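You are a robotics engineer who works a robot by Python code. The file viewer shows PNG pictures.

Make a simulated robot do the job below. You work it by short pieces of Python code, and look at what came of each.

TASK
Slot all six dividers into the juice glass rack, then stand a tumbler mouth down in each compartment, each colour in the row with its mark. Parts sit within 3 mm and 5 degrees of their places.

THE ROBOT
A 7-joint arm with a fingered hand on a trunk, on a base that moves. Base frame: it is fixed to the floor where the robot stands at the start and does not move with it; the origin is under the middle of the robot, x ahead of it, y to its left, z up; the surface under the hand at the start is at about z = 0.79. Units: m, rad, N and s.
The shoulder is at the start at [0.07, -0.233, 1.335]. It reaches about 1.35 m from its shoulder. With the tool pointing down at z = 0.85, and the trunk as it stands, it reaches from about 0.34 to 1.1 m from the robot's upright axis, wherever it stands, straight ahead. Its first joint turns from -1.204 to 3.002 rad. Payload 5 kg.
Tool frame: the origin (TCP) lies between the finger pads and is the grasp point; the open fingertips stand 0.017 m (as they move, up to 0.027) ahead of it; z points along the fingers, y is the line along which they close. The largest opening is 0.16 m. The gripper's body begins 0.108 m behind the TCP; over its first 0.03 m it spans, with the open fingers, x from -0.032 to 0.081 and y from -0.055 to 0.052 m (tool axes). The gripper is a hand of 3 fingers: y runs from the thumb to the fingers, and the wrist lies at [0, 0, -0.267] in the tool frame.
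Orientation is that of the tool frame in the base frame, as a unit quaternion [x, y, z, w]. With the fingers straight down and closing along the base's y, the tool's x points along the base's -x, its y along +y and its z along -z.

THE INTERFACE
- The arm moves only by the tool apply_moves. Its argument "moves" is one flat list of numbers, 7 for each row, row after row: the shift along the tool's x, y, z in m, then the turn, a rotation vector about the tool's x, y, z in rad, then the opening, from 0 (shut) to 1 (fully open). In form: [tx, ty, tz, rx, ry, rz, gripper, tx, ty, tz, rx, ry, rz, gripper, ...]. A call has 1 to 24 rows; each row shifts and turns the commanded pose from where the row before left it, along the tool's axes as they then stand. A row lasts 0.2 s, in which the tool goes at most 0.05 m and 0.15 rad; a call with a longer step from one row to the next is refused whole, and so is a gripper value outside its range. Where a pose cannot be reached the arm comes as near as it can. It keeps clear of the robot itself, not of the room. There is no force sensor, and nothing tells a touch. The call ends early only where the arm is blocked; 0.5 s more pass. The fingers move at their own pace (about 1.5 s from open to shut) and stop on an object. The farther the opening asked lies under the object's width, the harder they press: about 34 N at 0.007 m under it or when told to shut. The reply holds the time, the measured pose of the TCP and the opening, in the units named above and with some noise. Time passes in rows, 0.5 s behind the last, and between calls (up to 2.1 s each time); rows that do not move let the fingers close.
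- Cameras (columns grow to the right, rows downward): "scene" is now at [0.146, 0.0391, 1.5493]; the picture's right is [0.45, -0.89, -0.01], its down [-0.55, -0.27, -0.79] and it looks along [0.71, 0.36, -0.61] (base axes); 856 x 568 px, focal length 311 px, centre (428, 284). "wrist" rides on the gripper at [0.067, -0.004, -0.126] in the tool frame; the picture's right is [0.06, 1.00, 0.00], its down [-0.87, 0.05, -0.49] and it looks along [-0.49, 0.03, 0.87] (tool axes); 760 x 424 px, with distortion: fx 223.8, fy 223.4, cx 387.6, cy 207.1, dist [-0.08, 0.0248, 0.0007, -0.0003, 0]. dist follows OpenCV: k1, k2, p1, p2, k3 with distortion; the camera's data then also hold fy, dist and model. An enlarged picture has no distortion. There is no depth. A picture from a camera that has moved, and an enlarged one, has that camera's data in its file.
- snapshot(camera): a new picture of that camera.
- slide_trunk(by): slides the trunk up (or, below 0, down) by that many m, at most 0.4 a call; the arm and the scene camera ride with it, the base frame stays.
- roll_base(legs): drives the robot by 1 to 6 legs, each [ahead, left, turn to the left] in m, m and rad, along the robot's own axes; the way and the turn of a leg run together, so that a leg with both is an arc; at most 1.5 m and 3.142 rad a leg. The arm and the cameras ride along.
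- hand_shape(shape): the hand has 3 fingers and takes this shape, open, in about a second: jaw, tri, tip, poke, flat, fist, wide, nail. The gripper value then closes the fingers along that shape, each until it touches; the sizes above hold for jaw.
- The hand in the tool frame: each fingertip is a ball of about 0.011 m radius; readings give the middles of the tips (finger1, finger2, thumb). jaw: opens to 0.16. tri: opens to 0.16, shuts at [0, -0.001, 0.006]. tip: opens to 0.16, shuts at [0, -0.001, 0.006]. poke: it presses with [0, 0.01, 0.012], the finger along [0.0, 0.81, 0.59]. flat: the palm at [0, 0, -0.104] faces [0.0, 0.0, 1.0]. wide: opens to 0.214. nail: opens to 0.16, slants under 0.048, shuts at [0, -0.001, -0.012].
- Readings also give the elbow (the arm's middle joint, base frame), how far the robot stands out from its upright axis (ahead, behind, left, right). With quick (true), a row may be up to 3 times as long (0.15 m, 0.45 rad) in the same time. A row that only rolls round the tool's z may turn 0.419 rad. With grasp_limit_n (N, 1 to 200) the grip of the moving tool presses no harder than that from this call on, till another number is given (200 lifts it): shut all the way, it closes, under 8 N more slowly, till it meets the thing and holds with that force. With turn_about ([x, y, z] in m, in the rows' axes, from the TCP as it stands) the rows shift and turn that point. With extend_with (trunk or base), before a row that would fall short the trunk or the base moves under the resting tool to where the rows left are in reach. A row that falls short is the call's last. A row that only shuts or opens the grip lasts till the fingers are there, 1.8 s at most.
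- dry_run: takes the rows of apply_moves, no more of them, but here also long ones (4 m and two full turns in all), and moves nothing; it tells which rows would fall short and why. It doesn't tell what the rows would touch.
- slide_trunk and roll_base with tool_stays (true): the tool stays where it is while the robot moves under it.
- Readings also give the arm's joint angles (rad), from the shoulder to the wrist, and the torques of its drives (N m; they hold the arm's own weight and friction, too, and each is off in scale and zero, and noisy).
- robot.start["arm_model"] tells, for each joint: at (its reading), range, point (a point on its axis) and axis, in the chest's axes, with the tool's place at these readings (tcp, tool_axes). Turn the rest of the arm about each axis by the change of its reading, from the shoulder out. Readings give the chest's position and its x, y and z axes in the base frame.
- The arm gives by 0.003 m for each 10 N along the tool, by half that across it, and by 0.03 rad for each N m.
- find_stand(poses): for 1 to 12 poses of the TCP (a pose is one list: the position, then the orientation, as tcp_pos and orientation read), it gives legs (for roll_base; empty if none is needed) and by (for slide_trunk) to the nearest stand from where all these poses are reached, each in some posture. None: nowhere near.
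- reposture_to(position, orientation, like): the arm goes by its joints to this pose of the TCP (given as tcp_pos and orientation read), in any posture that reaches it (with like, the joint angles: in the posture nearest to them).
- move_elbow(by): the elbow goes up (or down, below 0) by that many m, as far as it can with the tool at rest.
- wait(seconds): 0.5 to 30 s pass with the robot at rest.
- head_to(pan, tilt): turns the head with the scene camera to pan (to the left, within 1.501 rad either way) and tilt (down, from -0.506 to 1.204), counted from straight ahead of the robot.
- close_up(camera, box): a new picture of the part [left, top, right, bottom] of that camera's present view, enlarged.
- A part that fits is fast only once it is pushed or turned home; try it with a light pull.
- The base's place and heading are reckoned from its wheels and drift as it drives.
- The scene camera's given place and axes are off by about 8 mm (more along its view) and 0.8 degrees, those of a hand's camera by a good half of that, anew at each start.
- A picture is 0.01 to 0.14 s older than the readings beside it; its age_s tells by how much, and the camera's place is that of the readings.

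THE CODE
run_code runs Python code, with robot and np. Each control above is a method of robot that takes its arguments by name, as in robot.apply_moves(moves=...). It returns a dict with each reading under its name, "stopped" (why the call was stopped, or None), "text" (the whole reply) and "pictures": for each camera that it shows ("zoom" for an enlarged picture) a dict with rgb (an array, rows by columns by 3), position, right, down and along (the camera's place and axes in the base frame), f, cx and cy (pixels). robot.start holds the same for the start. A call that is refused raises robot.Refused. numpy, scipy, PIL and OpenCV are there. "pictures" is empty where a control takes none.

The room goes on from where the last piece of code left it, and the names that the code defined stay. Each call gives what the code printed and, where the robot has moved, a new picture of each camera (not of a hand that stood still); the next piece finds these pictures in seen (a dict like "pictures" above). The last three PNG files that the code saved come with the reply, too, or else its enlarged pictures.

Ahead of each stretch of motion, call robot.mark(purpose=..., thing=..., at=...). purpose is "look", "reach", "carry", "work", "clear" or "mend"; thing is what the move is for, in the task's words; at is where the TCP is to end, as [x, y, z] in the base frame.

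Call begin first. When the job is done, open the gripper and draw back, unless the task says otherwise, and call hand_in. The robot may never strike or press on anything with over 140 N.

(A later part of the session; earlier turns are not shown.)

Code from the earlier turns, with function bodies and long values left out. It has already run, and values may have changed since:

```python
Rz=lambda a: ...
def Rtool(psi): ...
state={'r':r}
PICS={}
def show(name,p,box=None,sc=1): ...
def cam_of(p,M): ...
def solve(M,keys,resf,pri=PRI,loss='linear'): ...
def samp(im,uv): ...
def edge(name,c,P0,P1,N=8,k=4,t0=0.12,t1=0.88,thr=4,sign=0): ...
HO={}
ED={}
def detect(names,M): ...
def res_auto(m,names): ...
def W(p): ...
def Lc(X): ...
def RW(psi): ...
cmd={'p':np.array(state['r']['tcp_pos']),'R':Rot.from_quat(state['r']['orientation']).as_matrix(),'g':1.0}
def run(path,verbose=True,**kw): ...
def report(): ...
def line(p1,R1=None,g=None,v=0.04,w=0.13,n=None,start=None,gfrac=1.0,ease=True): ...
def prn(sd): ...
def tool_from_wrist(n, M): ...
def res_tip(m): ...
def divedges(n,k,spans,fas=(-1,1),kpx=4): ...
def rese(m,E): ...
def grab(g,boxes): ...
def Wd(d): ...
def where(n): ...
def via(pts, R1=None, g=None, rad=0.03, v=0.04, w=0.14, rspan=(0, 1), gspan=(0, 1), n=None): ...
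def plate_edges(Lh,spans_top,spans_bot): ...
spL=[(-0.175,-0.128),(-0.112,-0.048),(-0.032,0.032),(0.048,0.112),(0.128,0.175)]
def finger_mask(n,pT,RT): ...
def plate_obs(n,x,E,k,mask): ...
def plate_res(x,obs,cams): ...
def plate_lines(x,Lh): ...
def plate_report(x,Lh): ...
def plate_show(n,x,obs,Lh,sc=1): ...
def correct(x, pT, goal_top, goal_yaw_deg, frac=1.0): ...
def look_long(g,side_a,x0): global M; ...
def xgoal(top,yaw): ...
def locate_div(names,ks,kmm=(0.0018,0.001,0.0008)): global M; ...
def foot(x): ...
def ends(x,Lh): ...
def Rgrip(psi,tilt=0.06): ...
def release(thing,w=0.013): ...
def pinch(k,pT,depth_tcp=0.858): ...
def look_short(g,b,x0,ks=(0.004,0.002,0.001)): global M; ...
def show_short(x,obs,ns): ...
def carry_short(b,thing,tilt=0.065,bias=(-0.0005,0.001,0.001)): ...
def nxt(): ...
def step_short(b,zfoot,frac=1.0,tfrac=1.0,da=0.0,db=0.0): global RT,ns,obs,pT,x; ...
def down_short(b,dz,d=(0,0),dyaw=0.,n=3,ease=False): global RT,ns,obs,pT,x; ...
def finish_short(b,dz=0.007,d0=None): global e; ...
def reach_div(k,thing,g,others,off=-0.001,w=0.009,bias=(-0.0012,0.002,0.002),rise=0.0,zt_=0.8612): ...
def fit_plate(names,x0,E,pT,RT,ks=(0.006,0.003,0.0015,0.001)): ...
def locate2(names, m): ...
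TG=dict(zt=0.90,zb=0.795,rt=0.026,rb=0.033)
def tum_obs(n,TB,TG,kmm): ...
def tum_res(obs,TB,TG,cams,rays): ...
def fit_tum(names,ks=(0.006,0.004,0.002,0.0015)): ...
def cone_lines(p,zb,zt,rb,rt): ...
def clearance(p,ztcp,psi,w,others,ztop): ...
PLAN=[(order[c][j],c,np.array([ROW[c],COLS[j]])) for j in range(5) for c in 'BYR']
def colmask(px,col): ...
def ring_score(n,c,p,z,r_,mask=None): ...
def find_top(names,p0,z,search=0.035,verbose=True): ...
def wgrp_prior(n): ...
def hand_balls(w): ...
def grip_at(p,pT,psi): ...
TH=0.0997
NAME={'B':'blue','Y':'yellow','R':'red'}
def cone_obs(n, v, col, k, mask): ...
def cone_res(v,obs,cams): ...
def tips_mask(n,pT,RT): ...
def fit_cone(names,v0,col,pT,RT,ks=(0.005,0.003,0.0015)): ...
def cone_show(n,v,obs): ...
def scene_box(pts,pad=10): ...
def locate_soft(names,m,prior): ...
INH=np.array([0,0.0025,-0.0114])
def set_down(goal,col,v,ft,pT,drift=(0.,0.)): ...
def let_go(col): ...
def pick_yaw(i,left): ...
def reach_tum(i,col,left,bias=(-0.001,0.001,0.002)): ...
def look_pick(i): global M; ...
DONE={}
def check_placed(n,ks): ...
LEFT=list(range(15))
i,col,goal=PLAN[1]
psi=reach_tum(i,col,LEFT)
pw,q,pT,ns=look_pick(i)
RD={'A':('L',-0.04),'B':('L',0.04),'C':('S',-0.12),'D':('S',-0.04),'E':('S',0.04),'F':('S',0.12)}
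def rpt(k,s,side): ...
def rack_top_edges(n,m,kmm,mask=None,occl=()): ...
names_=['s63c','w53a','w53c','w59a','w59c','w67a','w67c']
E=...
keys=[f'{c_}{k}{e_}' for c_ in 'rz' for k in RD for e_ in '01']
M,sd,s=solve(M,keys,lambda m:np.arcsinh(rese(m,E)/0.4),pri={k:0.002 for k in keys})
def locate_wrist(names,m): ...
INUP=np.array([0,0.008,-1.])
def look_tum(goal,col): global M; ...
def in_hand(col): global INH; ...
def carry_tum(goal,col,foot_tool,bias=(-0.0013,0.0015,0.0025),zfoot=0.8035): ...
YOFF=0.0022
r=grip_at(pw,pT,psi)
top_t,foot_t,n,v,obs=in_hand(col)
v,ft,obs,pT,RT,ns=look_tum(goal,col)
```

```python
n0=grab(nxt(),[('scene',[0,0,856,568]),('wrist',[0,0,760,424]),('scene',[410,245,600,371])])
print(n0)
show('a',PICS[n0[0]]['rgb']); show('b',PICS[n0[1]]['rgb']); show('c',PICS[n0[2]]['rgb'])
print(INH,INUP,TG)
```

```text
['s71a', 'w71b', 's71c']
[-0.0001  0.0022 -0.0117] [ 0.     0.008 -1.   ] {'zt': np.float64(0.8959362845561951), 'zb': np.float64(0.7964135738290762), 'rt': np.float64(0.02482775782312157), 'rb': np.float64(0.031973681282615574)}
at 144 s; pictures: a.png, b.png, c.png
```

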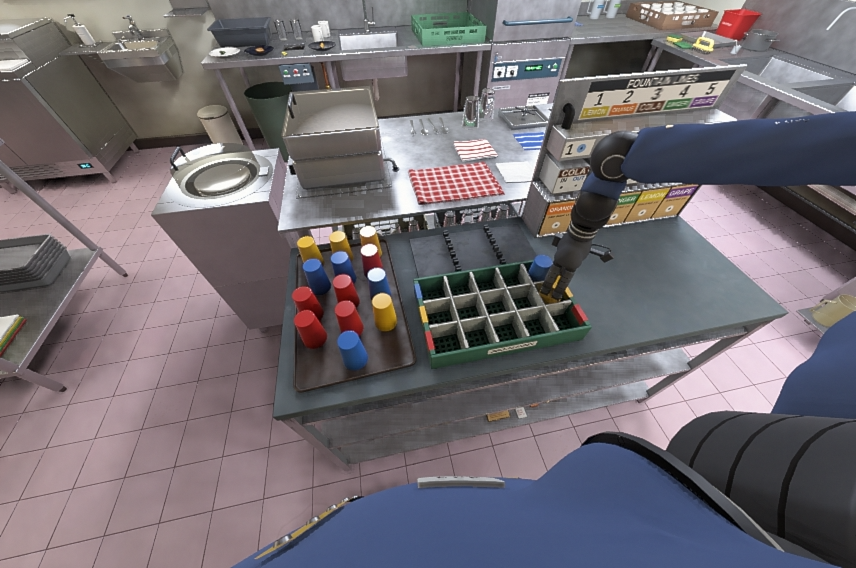

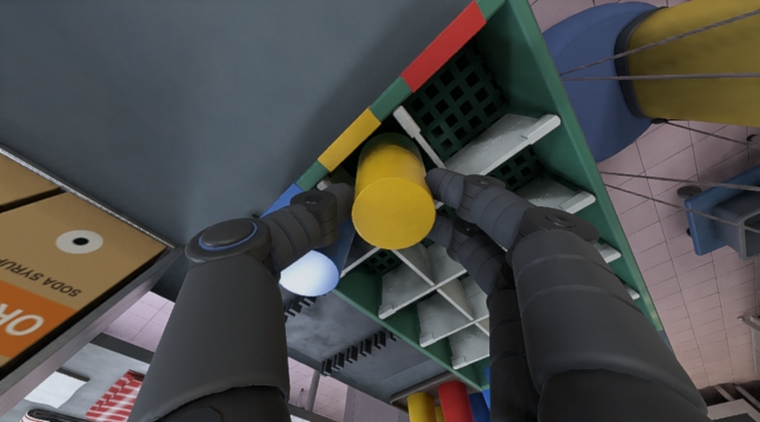

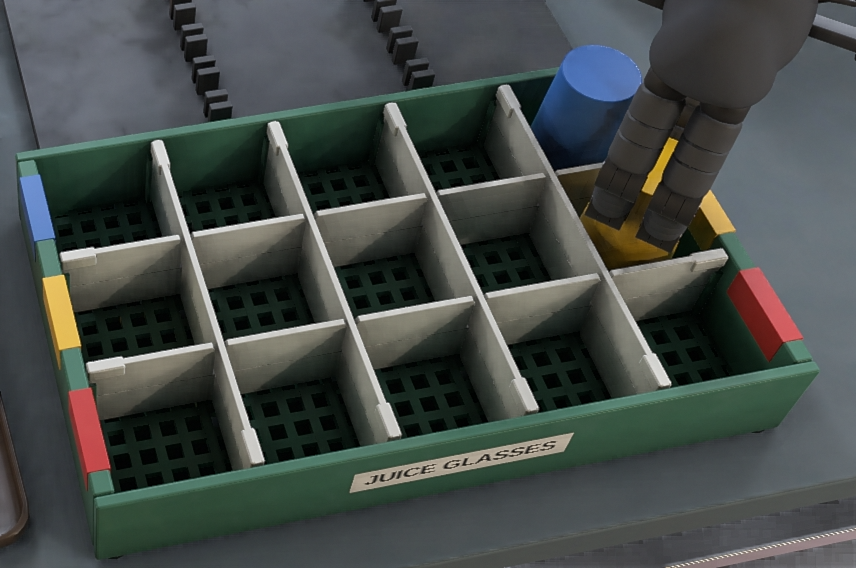

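```python
def set2(goal,col,v,ft,k=0.5,extra=0.0008,drift=(0.,0.)):
    e=(goal-np.array(drift)-ft[:2])*k; dz=ft[2]-0.7991+extra
    p0=cmd['p'].copy(); d=Wd(np.r_[e,0.])
    path=[(p0+d+[0,0,-0.55*dz],cmd['R'],0.),(p0+d+[0,0,-dz],cmd['R'],0.)]
    robot.mark(purpose='carry',thing=NAME[col]+' tumbler',at=[float(t) for t in path[-1][0]])
    return run(path)
set2(goal,col,v,ft,k=0.4)
v,ft,obs,pT,RT,ns=look_tum(goal,col)
```

```text
t 144.4 tcp(rack) [ 0.0002 -0.1615  0.8858] meas-cmd mm [-2.2  2.5  4.4] rot mrad [1.9 0.5 0.7] w 0.0414 
  tips [[0.0154, 0.0311, 0.0064], [-0.0159, 0.0318, 0.0065], [-0.0001, -0.0327, 0.0051]] 
  q [1.927, 1.203, -2.225, 2.093, -1.232, -0.051, 0.056] tau [21.87, -12.9, 13.45, 0.36, -0.19, 0.27, -0.65] chest [0.0664, 0.2319, 1.3365]
  gw72 {'a': (4, 6), 'b': (0, 5), 'c': (7, 6)} top edges 32 off [-0.3  0.3  0.6 -3.8  1.2  0.1]
  gs72 {'d': (28, 19), 'e': (1, 7)} off [ 0.1  0.4 -0.2 -0.2 -0.1  0.6]
vision [ 0.0003 -0.1611  0.887 ] reading [ 0.0002 -0.1615  0.8858] cmd [ 0.0024 -0.164   0.8814] rot vis-cmd [-2.3  1.4  1.1]
cone {'wt': 19, 'ws': 7, 'st': 1, 'ss': 2} med 0.05 inl 1.0 top [-0.0007 -0.1593  0.8993] tilt [-0.0017 -0.0007] foot [-0.0005 -0.1592  0.7996]
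  in tool: top [-0.0006  0.0019 -0.0123] up [ 0.0043  0.     -1.    ]  foot error mm [-0.5  1.3]
at 144 s; pictures: scene, wrist, 532_zoom.png, 533_zoom.png, 534_zoom.png
```

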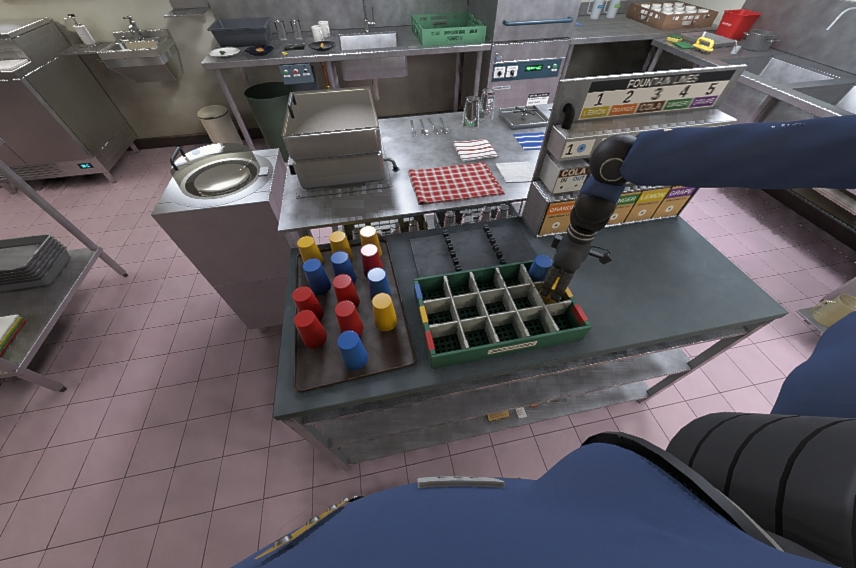

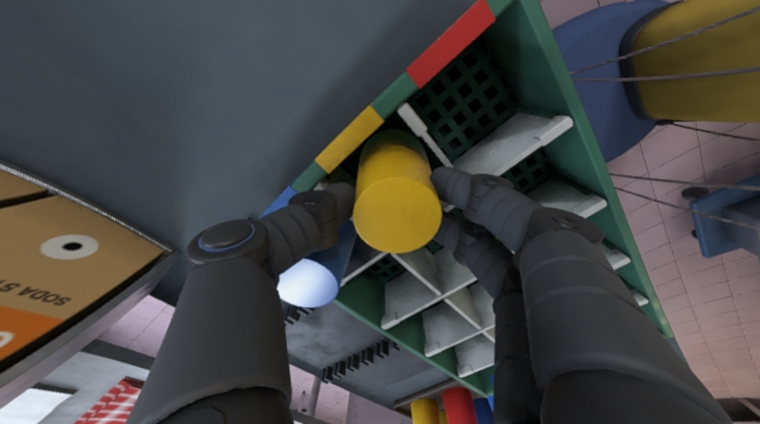

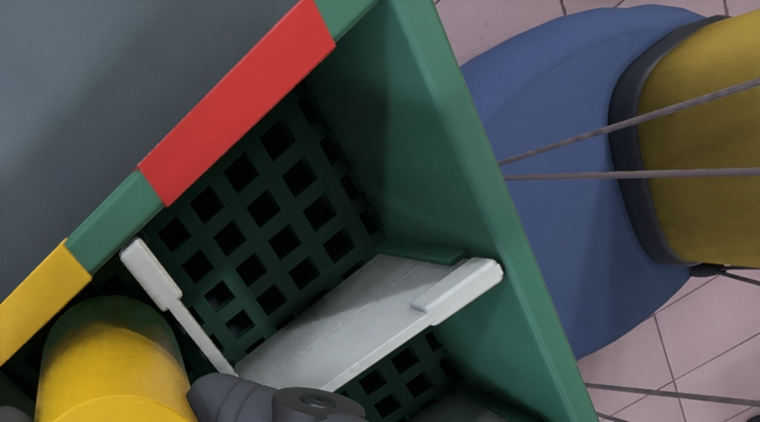

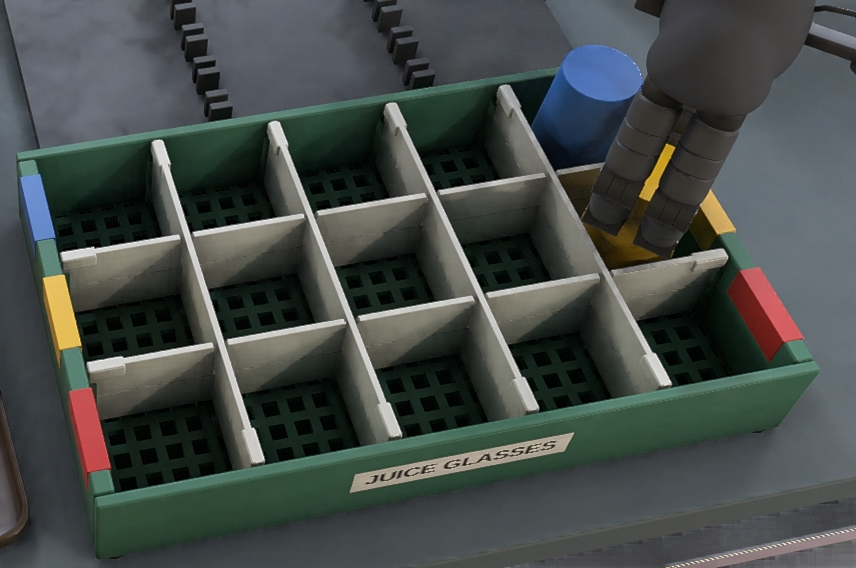

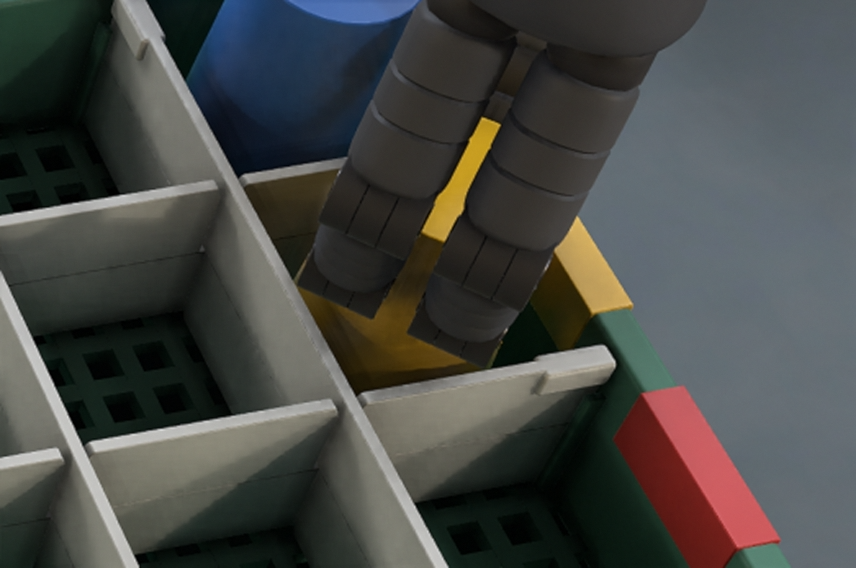

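```python
nb=grab(nxt(),[('scene',[505,240,580,290]),('scene',[410,245,600,371]),('wrist',[230,200,400,330])])
M=locate_soft([nb[1]],M,(0.0007,0.001))
for n in nb[:2]:
    print(n,find_top([n],DONE[0],0.7991+TH,search=0.005))
print(find_top([nb[2]],DONE[0],0.7991+TH,search=0.005))
let_go(col); LEFT.remove(14); report()
```

```text
gs73 {'b': (27, 19)} off [ 0.   0.3 -0.1  0.  -0.1  0.4]
top at [ 0.0829 -0.1624] moved mm [-0.3 -0.1] inliers 24 / 24
s73a (array([ 0.0829, -0.1624]), np.int64(24))
top at [ 0.0832 -0.1624] moved mm [-0.  -0.1] inliers 23 / 23
s73b (array([ 0.0832, -0.1624]), np.int64(23))
top at [ 0.0838 -0.1621] moved mm [0.5 0.1] inliers 12 / 16
(array([ 0.0838, -0.1621]), np.int64(12))
t 145.5 tcp(rack) [-0.0002 -0.1617  0.8844] meas-cmd mm [-2.6  2.3  3. ] rot mrad [1.9 0.5 0.7] w 0.0594 
  tips [[0.0154, 0.0398, 0.006], [-0.0145, 0.0413, 0.0062], [-0.0003, -0.0419, 0.0056]] 
  q [1.925, 1.203, -2.227, 2.093, -1.23, -0.052, 0.056] tau [24.0, -12.25, 15.11, -0.52, 0.03, 0.13, -0.68] chest [0.0671, 0.2316, 1.3352]
at 146 s; pictures: scene, wrist, 536_zoom.png, 537_zoom.png, 538_zoom.png
```

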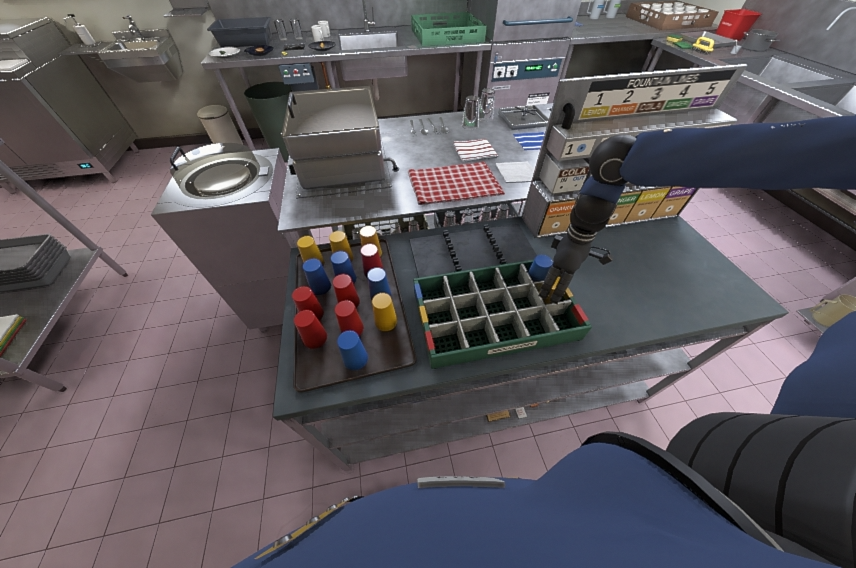

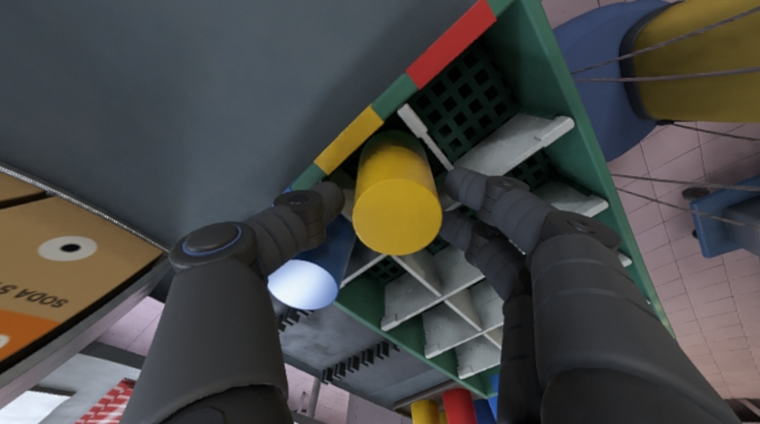

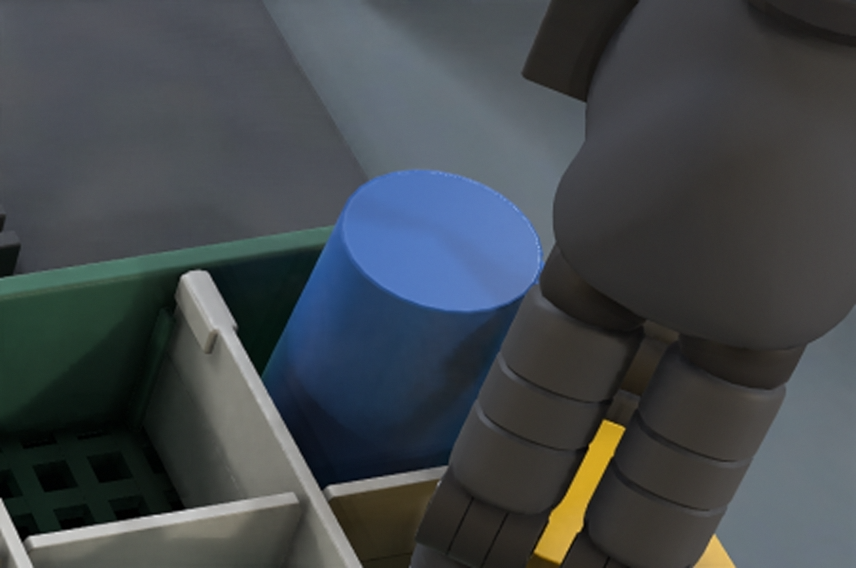

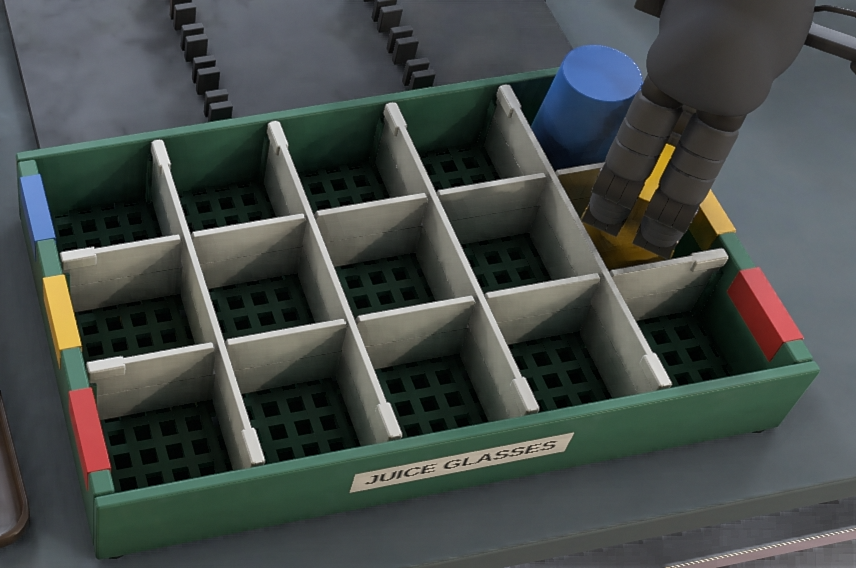

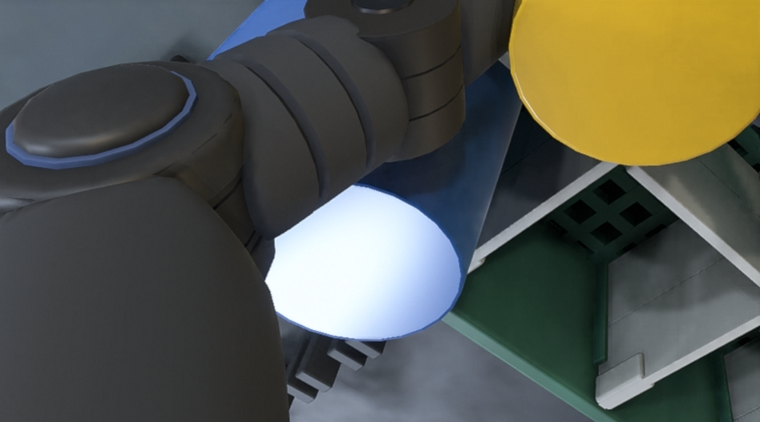

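```python
pb=np.array([0.0831,-0.1624]); psi=-135; ydir=Rtool(np.radians(psi))[:,1]
robot.mark(purpose='mend',thing='blue tumbler',at=[float(t) for t in W(np.r_[pb,0.887])])
p0=cmd['p'].copy(); top=0.945; bias=np.array([-0.001,0.001,0.002]); tg=W(np.r_[pb,0.928]-YOFF*ydir-bias)
path=via([np.r_[p0[:2],top],np.r_[tg[:2],top],tg],rad=[0.018,0.018],v=0.035)
path=[(P_,R_,(g_ if k<len(path)//2 else 0.068/0.16)) for k,(P_,R_,g_) in enumerate(path)]
print([np.round(Lc(p[0]),3) for p in path])
run(path)
ns=grab(nxt(),[('wrist',[270,90,520,265]),('wrist',[130,0,400,190]),('wrist',[380,0,650,190]),('scene',[410,245,600,371])])
M=locate_wrist(ns[:3],M); M=locate_soft(ns[3:],M,(0.0007,0.001))
pw,q=find_top([ns[0]],pb,0.7991+TH,search=0.007); pT,RT=where(ns[0]); check_placed(ns[3],[1])
```

```text
[array([ 0.002, -0.164,  0.898]), array([ 0.002, -0.164,  0.925]), array([ 0.022, -0.164,  0.945]), array([ 0.054, -0.165,  0.945]), array([ 0.081, -0.165,  0.941]), array([ 0.086, -0.165,  0.926])]
t 147.1 tcp(rack) [ 0.0827 -0.1644  0.9299] meas-cmd mm [-3.   0.5  3.9] rot mrad [ 1.   4.4 -0.9] w 0.0668 
  tips [[0.0152, 0.044, 0.006], [-0.0149, 0.0438, 0.0069], [-0.0003, -0.0459, 0.0058]] 
  q [1.953, 1.096, -2.182, 1.93, -1.267, 0.066, 0.009] tau [28.16, -12.47, 15.72, -1.14, -0.04, 0.23, -0.76] chest [0.0699, 0.2322, 1.3362]
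  gw74 {'a': (9, 4), 'b': (0, 6), 'c': (9, 7)} top edges 63 off [-0.1 -0.   0.6 -3.1  0.3  1.4]
  gs74 {'d': (30, 24)} off [-0.   0.2  0.1  0.2 -0.   0.4]
top at [ 0.0828 -0.1617] moved mm [-0.3  0.7] inliers 18 / 19
vision [ 0.0827 -0.1631  0.9304] reading [ 0.0827 -0.1644  0.9299] cmd [ 0.0857 -0.165   0.926 ] rot vis-cmd [-1.4  4.5 -0.2]
  placed 1 Y error mm [-0.   0.9] inliers 23
at 147 s; pictures: scene, wrist, 543_zoom.png, 544_zoom.png, 545_zoom.png
```

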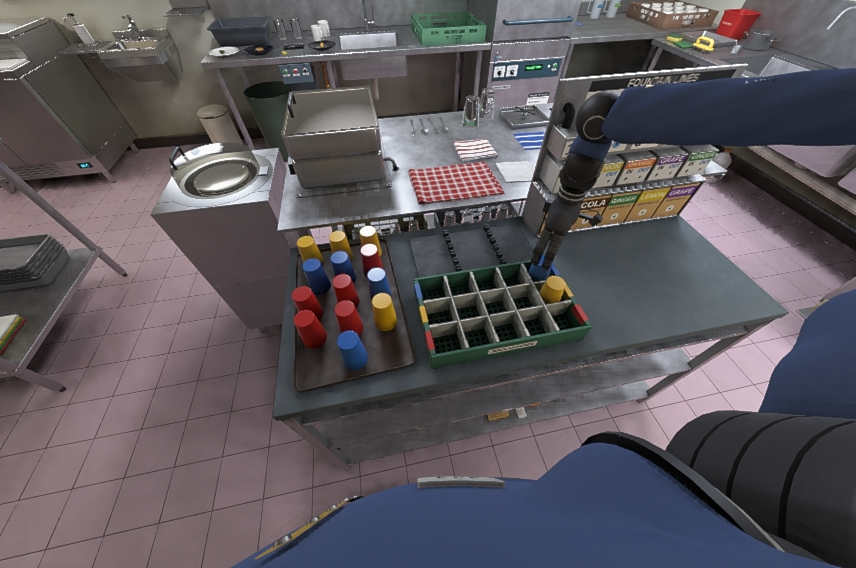

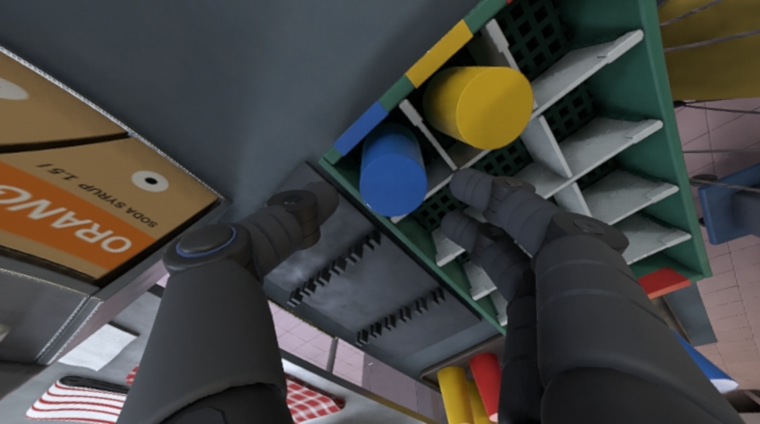

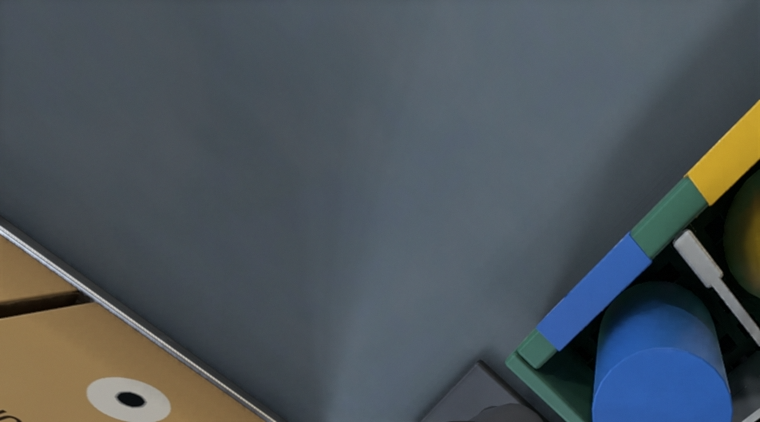

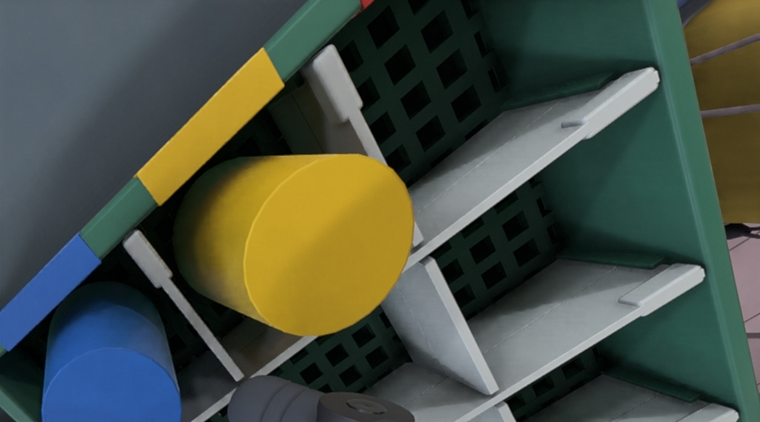

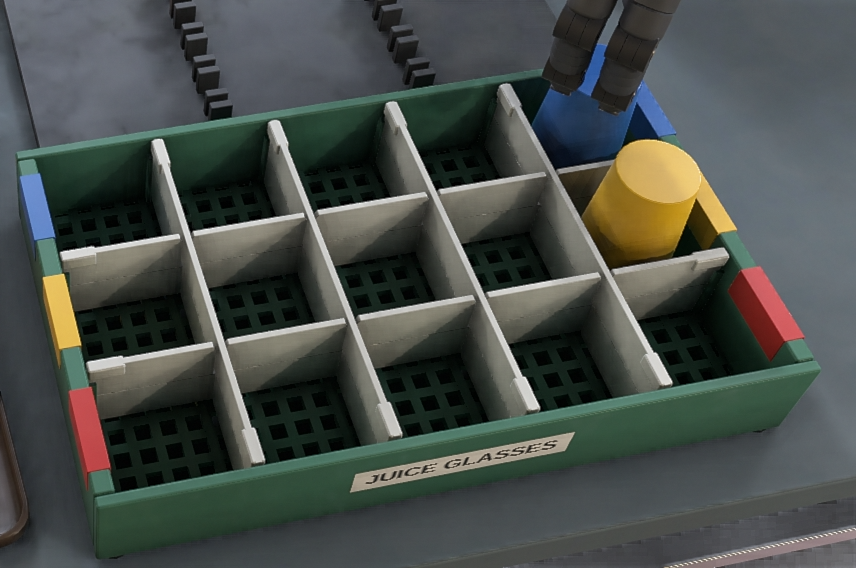

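```python
col='B'; goal=PLAN[0][2]
pw=np.array([0.0829,-0.1620]); d=np.r_[pw,0.8875]-YOFF*ydir-pT; p1=cmd['p']+Wd(d)
path=[(np.r_[p1[:2],cmd['p'][2]-0.010],cmd['R'],cmd['g'])]; path+=line(p1,start=path[-1],n=3); path+=[(p1,cmd['R'],0.0)]
run(path,grasp_limit_n=10)
top_t,foot_t,n,v,obs=in_hand(col)
v,ft,obs,pT,RT,ns=look_tum(goal,col)
```

```text
t 149.9 tcp(rack) [ 0.0847 -0.1647  0.8852] meas-cmd mm [-2.7  0.7  2.1] rot mrad [1.5 2.4 0.7] w 0.0415 
  tips [[0.0155, 0.0326, 0.0059], [-0.0152, 0.0317, 0.0072], [0.0, -0.0329, 0.0051]] 
  q [1.888, 1.082, -2.199, 1.904, -1.199, 0.023, -0.003] tau [27.92, -10.22, 14.96, -0.92, -0.11, 0.1, -0.64] chest [0.069, 0.2327, 1.3356]
cone {'wt': 18, 'wb': 4, 'ws': 9} med 0.09 inl 0.84 top [ 0.0837 -0.1618  0.899 ] tilt [-0.0044 -0.0048] foot [ 0.0842 -0.1614  0.7993]
  gripped: top [ 0.0008  0.0024 -0.0129] up [ 0.0067  0.002  -1.    ]
  gw76 {'a': (1, 4), 'b': (0, 5), 'c': (3, 7)} top edges 27 off [-1.1 -0.2  0.5 -2.4 -1.5 -0.3]
  gs76 {'d': (32, 24), 'e': (0, 7)} off [ 0.   0.3 -0.1 -0.  -0.   0.6]
vision [ 0.0851 -0.1634  0.8865] reading [ 0.0847 -0.1647  0.8852] cmd [ 0.0874 -0.1654  0.8831] rot vis-cmd [-0.9  0.2  1.2]
cone {'wt': 19, 'wb': 3, 'ws': 9, 'st': 4, 'ss': 7} med 0.08 inl 0.86 top [ 0.0829 -0.1623  0.8996] tilt [0.     0.0027] foot [ 0.0829 -0.1626  0.7999]
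  in tool: top [ 0.0008  0.0023 -0.013 ] up [-0.0011  0.0014 -1.    ]  foot error mm [ 2.4 -2.1]
at 150 s; pictures: scene, wrist, 551_zoom.png, 552_zoom.png, 553_zoom.png
```

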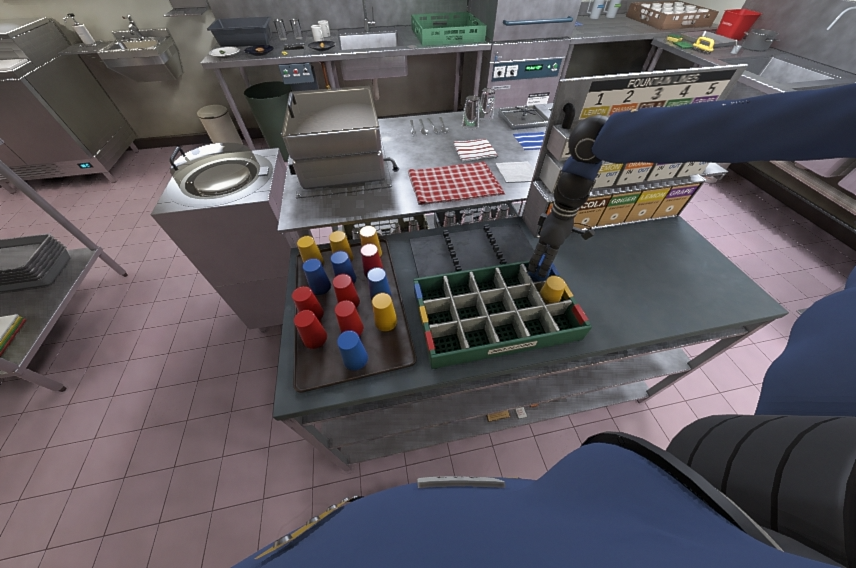

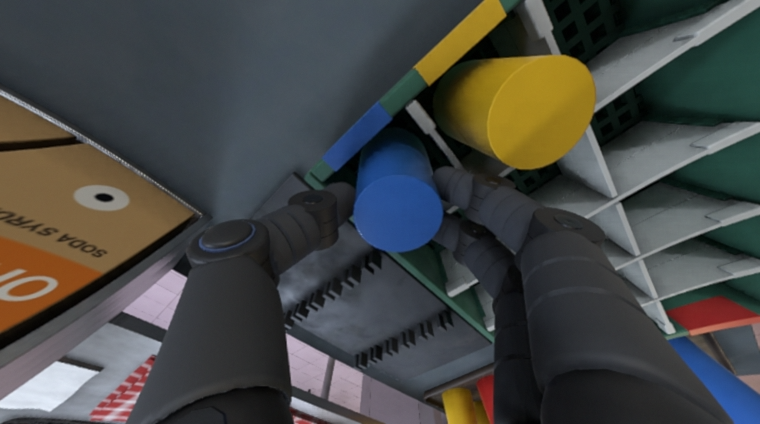

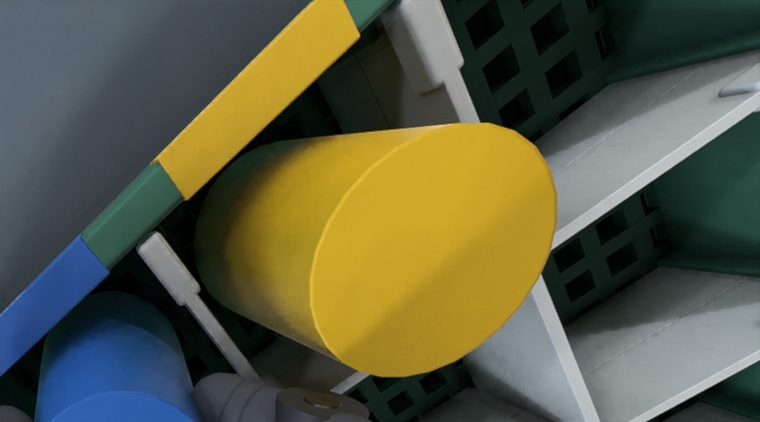

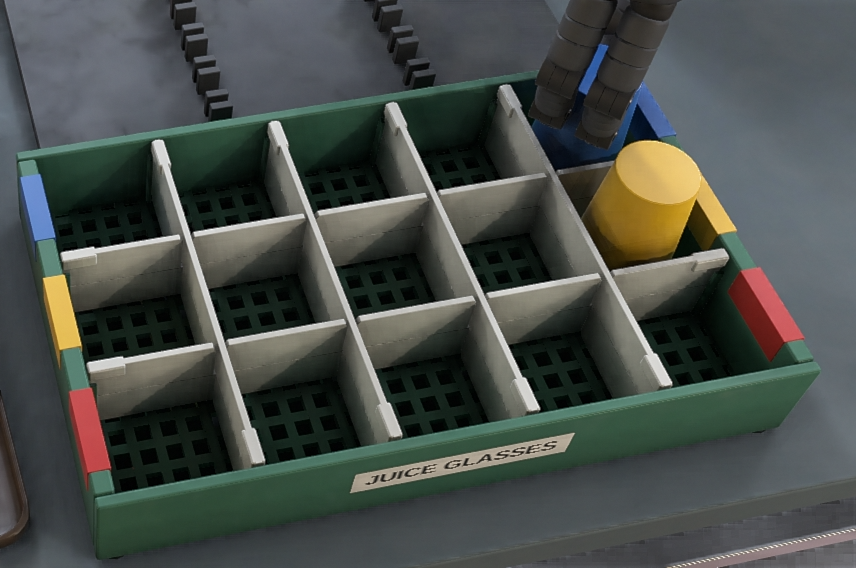

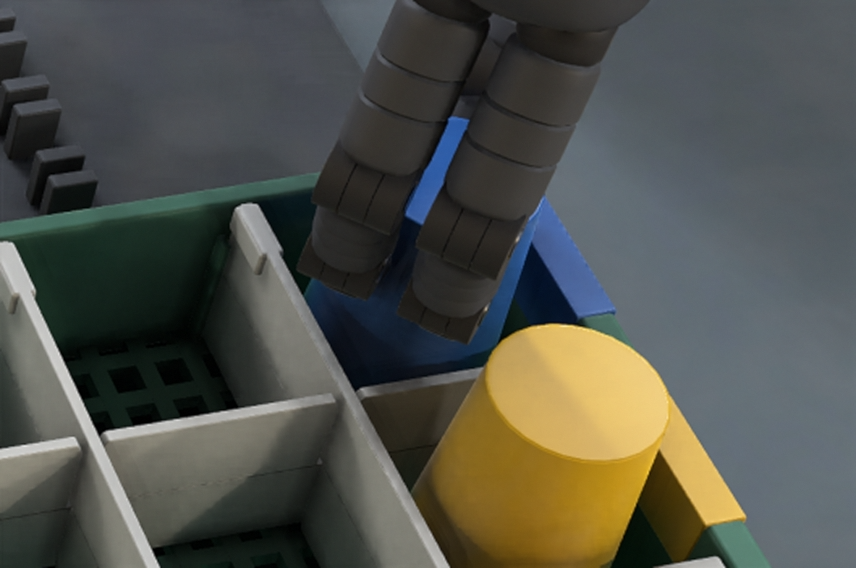

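```python
p0=cmd['p'].copy(); d=Wd(np.array([-0.0036,0.0022,0.]))
robot.mark(purpose='mend',thing='blue tumbler',at=[float(t) for t in p0+d])
run([(p0+[0,0,0.006],cmd['R'],0.),(p0+d+[0,0,0.006],cmd['R'],0.),(p0+d+[0,0,0.002],cmd['R'],0.)])
v,ft,obs,pT,RT,ns=look_tum(goal,col)
```

```text
t 150.9 tcp(rack) [ 0.0838 -0.1621  0.8876] meas-cmd mm [-0.   1.1  2.5] rot mrad [1.5 2.4 0.7] w 0.0413 
  tips [[0.0155, 0.0326, 0.0059], [-0.0152, 0.0317, 0.0072], [0.0, -0.0329, 0.0051]] 
  q [1.887, 1.084, -2.194, 1.913, -1.204, 0.021, 0.002] tau [28.79, -11.03, 15.45, -0.63, -0.14, 0.05, -0.64] chest [0.0691, 0.2326, 1.3356]
  gw77 {'a': (1, 4), 'b': (0, 5), 'c': (3, 7)} top edges 30 off [-0.7  1.2  1.5 -1.  -0.8  0.4]
  gs77 {'d': (32, 24), 'e': (0, 7)} off [-0.   0.3 -0.   0.1  0.   0.6]
vision [ 0.0831 -0.1614  0.8881] reading [ 0.0838 -0.1621  0.8876] cmd [ 0.0838 -0.1632  0.8851] rot vis-cmd [-0.9  0.5  1.1]
cone {'wt': 19, 'wb': 3, 'ws': 10, 'st': 4, 'ss': 9} med 0.13 inl 0.91 top [ 0.0814 -0.1601  0.9009] tilt [0.0101 0.0122] foot [ 0.0803 -0.1613  0.8012]
  in tool: top [ 0.0003  0.0022 -0.0128] up [-0.0148  0.0012 -0.9999]  foot error mm [-0.2 -0.8]
at 151 s; pictures: scene, wrist, 558_zoom.png, 559_zoom.png, 560_zoom.png
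```

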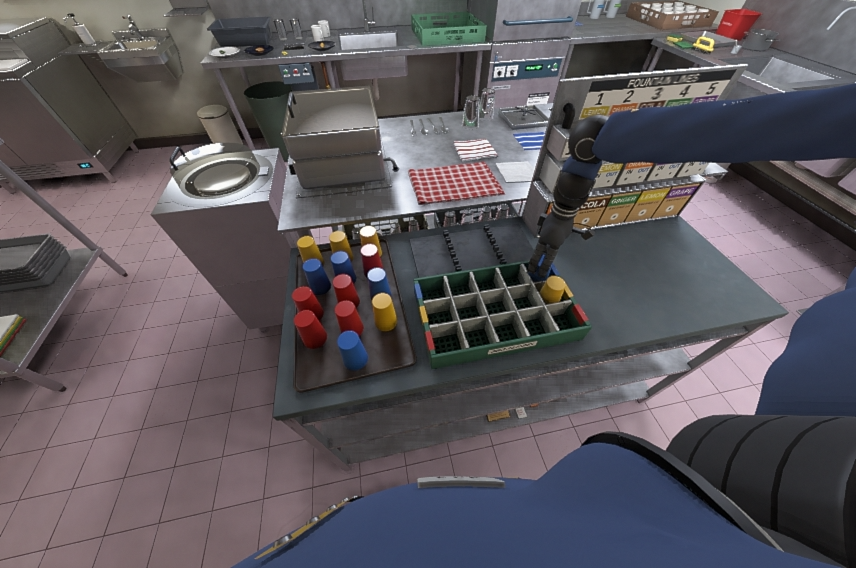

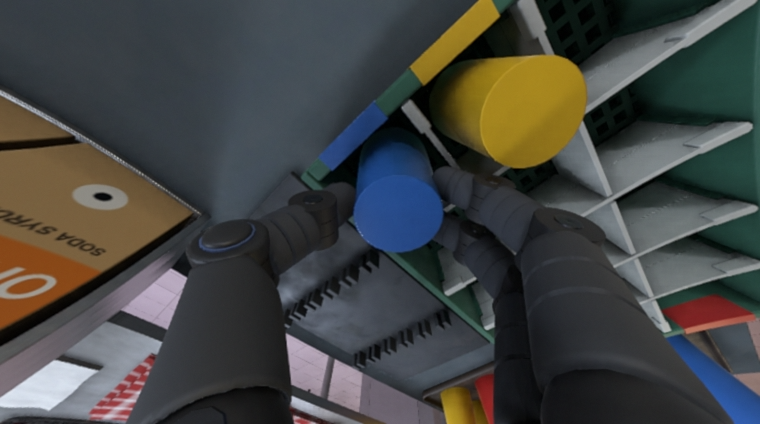

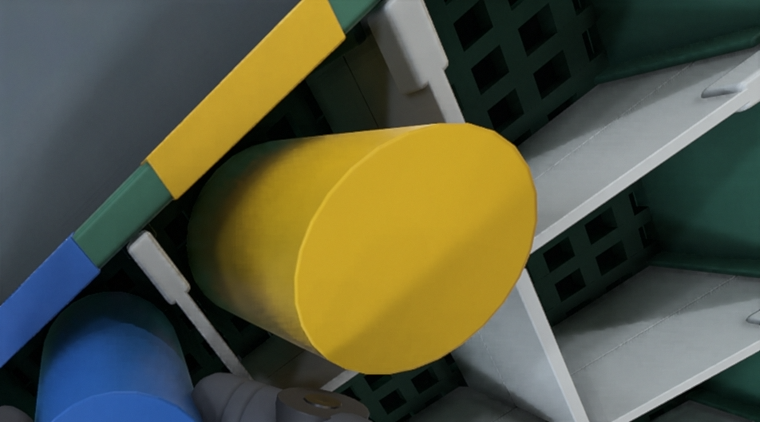

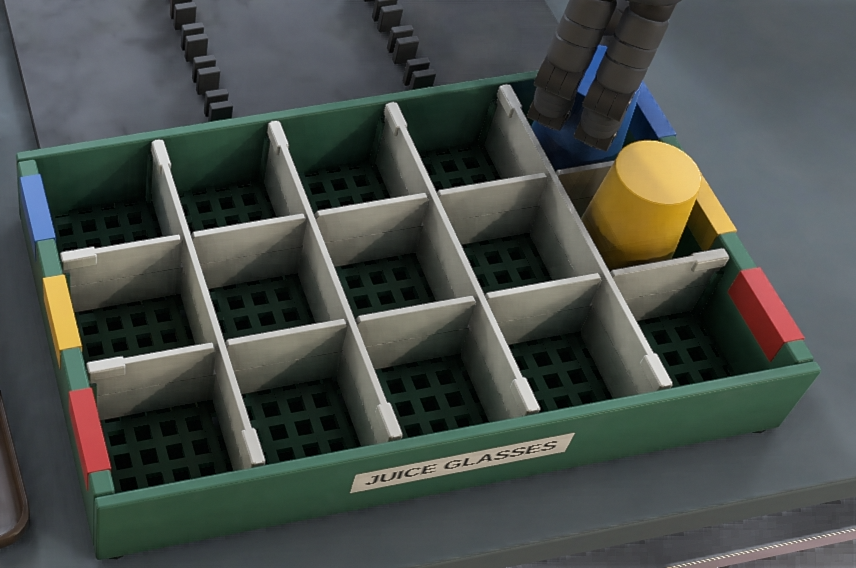

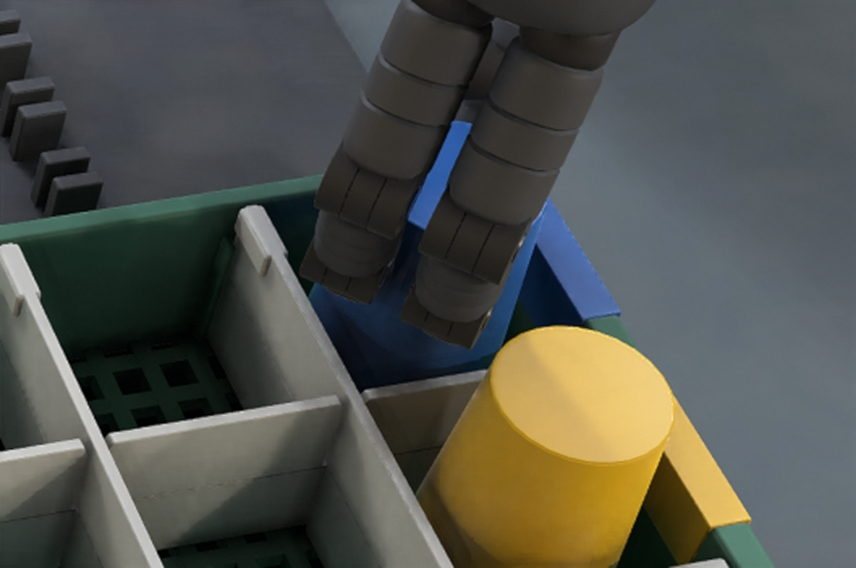

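```python
p0=cmd['p'].copy(); run([(p0+[0,0,-0.0026],cmd['R'],0.)])
let_go(col); DONE[0]=goal.copy()
k=2; i,col,goal=PLAN[k]
psi=reach_tum(i,col,LEFT)
pw,q,pT,ns=look_pick(i); check_placed(ns[2],[0,1])
```

```text
t 151.5 tcp(rack) [ 0.0842 -0.1619  0.8854] meas-cmd mm [0.4 1.3 2.9] rot mrad [1.5 2.4 0.7] w 0.0417 
  tips [[0.0155, 0.0326, 0.0059], [-0.0152, 0.0317, 0.0072], [0.0, -0.0329, 0.0051]] 
  q [1.883, 1.084, -2.194, 1.909, -1.203, 0.021, 0.0] tau [27.77, -11.54, 14.82, -0.77, 0.07, 0.27, -0.63] chest [0.0689, 0.2326, 1.3357]
reach 9 R yaw -135 clear 14 rows 22
t 157.5 tcp(rack) [0.023  0.5017 0.9298] meas-cmd mm [-3.4  0.1  2.8] rot mrad [-0.9  3.9 -0.9] w 0.0668 
  tips [[0.0154, 0.0438, 0.0054], [-0.0144, 0.0436, 0.0074], [-0.0002, -0.0458, 0.0045]] 
  q [1.813, 0.009, -1.943, 1.829, -1.157, 0.143, 1.021] tau [36.12, 4.93, 15.72, -2.55, -0.01, 0.17, -0.73] chest [0.0675, 0.2384, 1.3346]
  gs78 {'c': (31, 24)} off [-0.   0.1  0.1  0.3 -0.1  0.4]
top at [0.0229 0.5054] moved mm [-1.   1.3] inliers 22 / 22
vision [0.0226 0.5016 0.9306] reading [0.023  0.5017 0.9298] cmd [0.0264 0.5015 0.927 ] rot vis-cmd [-0.6  4.2  0.5]
  placed 0 B error mm [ 1.2 -0.6] inliers 24
  placed 1 Y error mm [-0.1  1. ] inliers 23
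at 157 s; pictures: scene, wrist, 565_zoom.png, 566_zoom.png, 567_zoom.png
```

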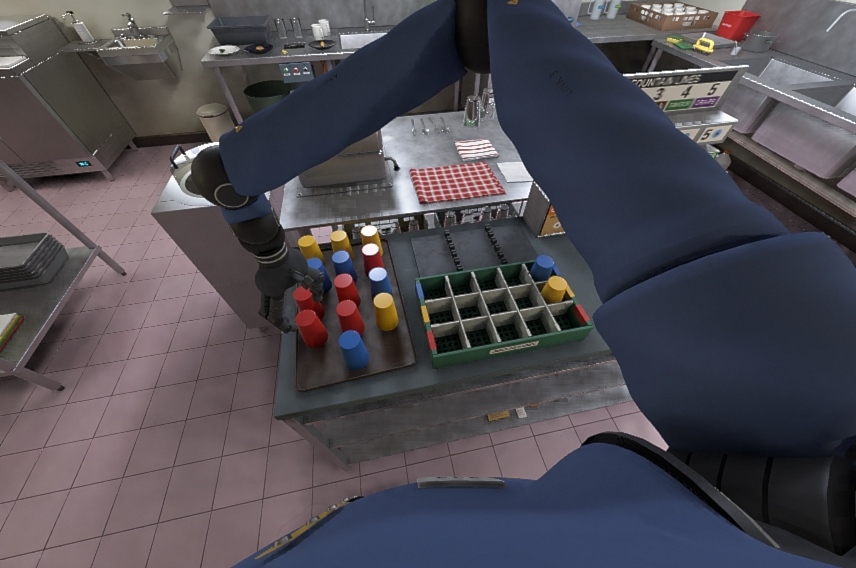

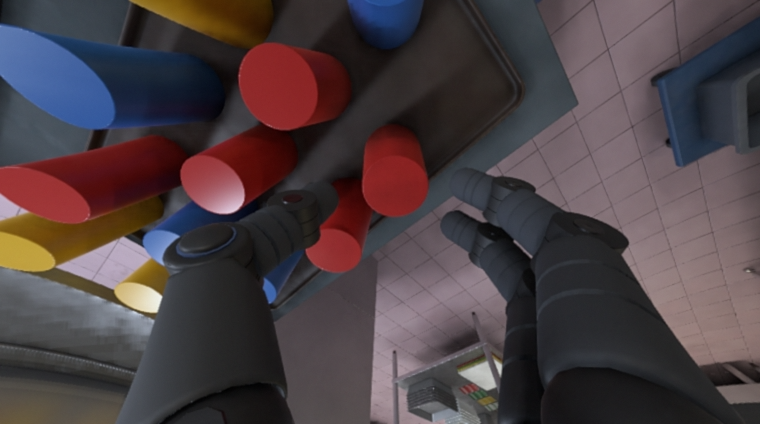

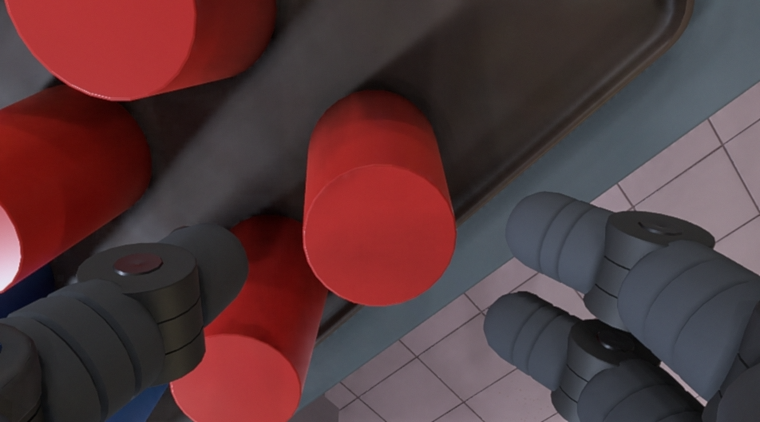

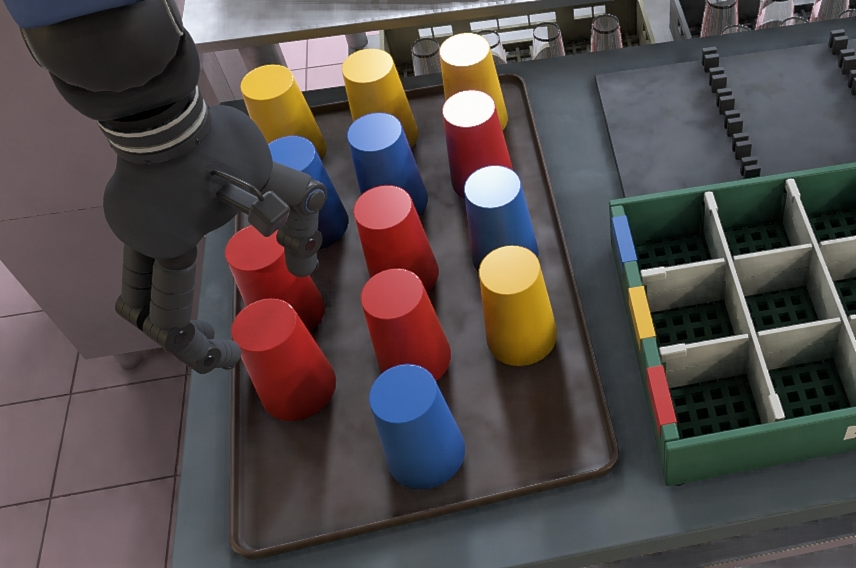

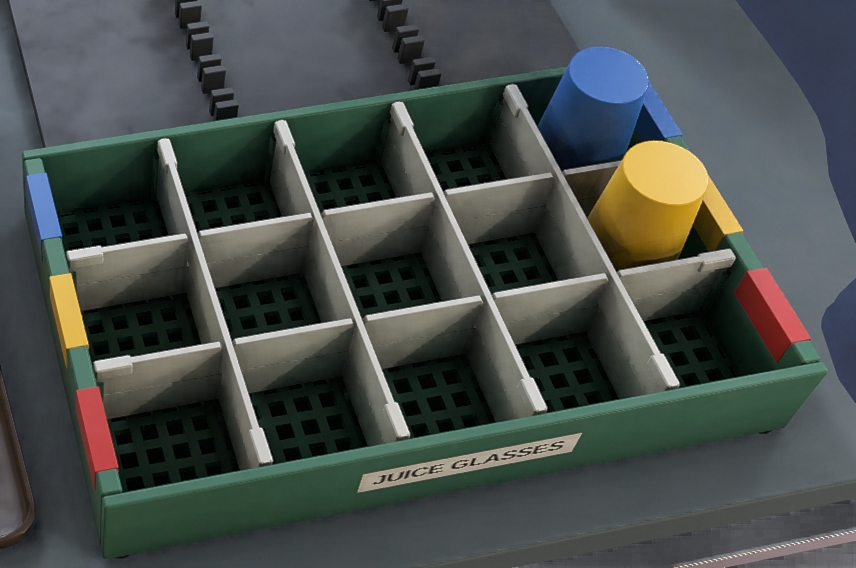

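```python
def pick_and_carry(k,pw,pT,psi,bias):
    i,col,goal=PLAN[k]
    r=grip_at(pw,pT,psi)
    assert not r['stopped'] and 0.037<r['gripper_width']<0.046, 'grip'
    top_t,foot_t,n,v,obs=in_hand(col)
    assert np.linalg.norm(top_t-[0,0.0025,-0.012])<0.005, 'in hand'
    ft0=top_t+np.array([0,0,TH]); foot_t=0.5*(foot_t+ft0) if np.linalg.norm(foot_t-ft0)<0.003 else foot_t
    r=carry_tum(goal,col,foot_t,bias=bias,zfoot=0.8045)
    assert not r['stopped'], 'carry'
    return look_tum(goal,col)
v,ft,obs,pT,RT,ns=pick_and_carry(k,pw,pT,psi,(-0.002,0.0025,0.0035))
```

```text
t 160.2 tcp(rack) [0.0254 0.5051 0.8807] meas-cmd mm [-2.9  1.3  0.3] rot mrad [1.5 2.4 0.7] w 0.0419 
  tips [[0.015, 0.0332, 0.0061], [-0.0145, 0.0301, 0.0057], [0.0001, -0.0319, 0.005]] 
  q [1.752, -0.01, -1.979, 1.791, -1.134, 0.087, 1.0] tau [36.41, 2.83, 15.36, -1.9, -0.04, 0.25, -0.66] chest [0.0673, 0.2383, 1.3346]
cone {'wt': 19, 'wb': 9, 'ws': 15} med 0.07 inl 1.0 top [0.0221 0.5054 0.8948] tilt [-0.0078 -0.0009] foot [0.0229 0.5055 0.7951]
  gripped: top [ 0.0019  0.0011 -0.0123] up [ 0.0067  0.0052 -1.    ]
rows 29
t 167.1 tcp(rack) [-0.0785 -0.1605  0.8899] meas-cmd mm [-1.6  2.   1.5] rot mrad [ 1.5  2.4 -0.9] w 0.0415 
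  tips [[0.015, 0.0332, 0.0061], [-0.0145, 0.0301, 0.0057], [0.0001, -0.0319, 0.005]] 
  q [1.977, 1.319, -2.26, 2.255, -1.285, -0.11, 0.101] tau [20.36, -16.08, 14.43, 0.22, 0.0, 0.19, -0.75] chest [0.0677, 0.2305, 1.3347]
  gw80 {'a': (3, 6), 'b': (0, 4), 'c': (0, 2)} top edges 8 off [-0.1  0.3 -0.9 -1.4 -1.4 -0.8]
  gs80 {'d': (25, 16), 'e': (1, 1)} off [-0.1  0.2  0.   0.4 -0.2  0.1]
vision [-0.0786 -0.16    0.8897] reading [-0.0785 -0.1605  0.8899] cmd [-0.0768 -0.1625  0.8884] rot vis-cmd [-1.4  0.1  0.4]
cone {'wt': 19, 'wb': 2, 'ws': 8, 'st': 1, 'ss': 2} med 0.09 inl 0.94 top [-0.081  -0.1612  0.9029] tilt [-0.008   0.0015] foot [-0.0802 -0.1613  0.8032]
  in tool: top [ 0.0025  0.0008 -0.0132] up [ 0.0056  0.0058 -1.    ]  foot error mm [ 0.3 -0.8]
at 167 s; pictures: scene, wrist, 575_zoom.png, 576_zoom.png, 577_zoom.png
```

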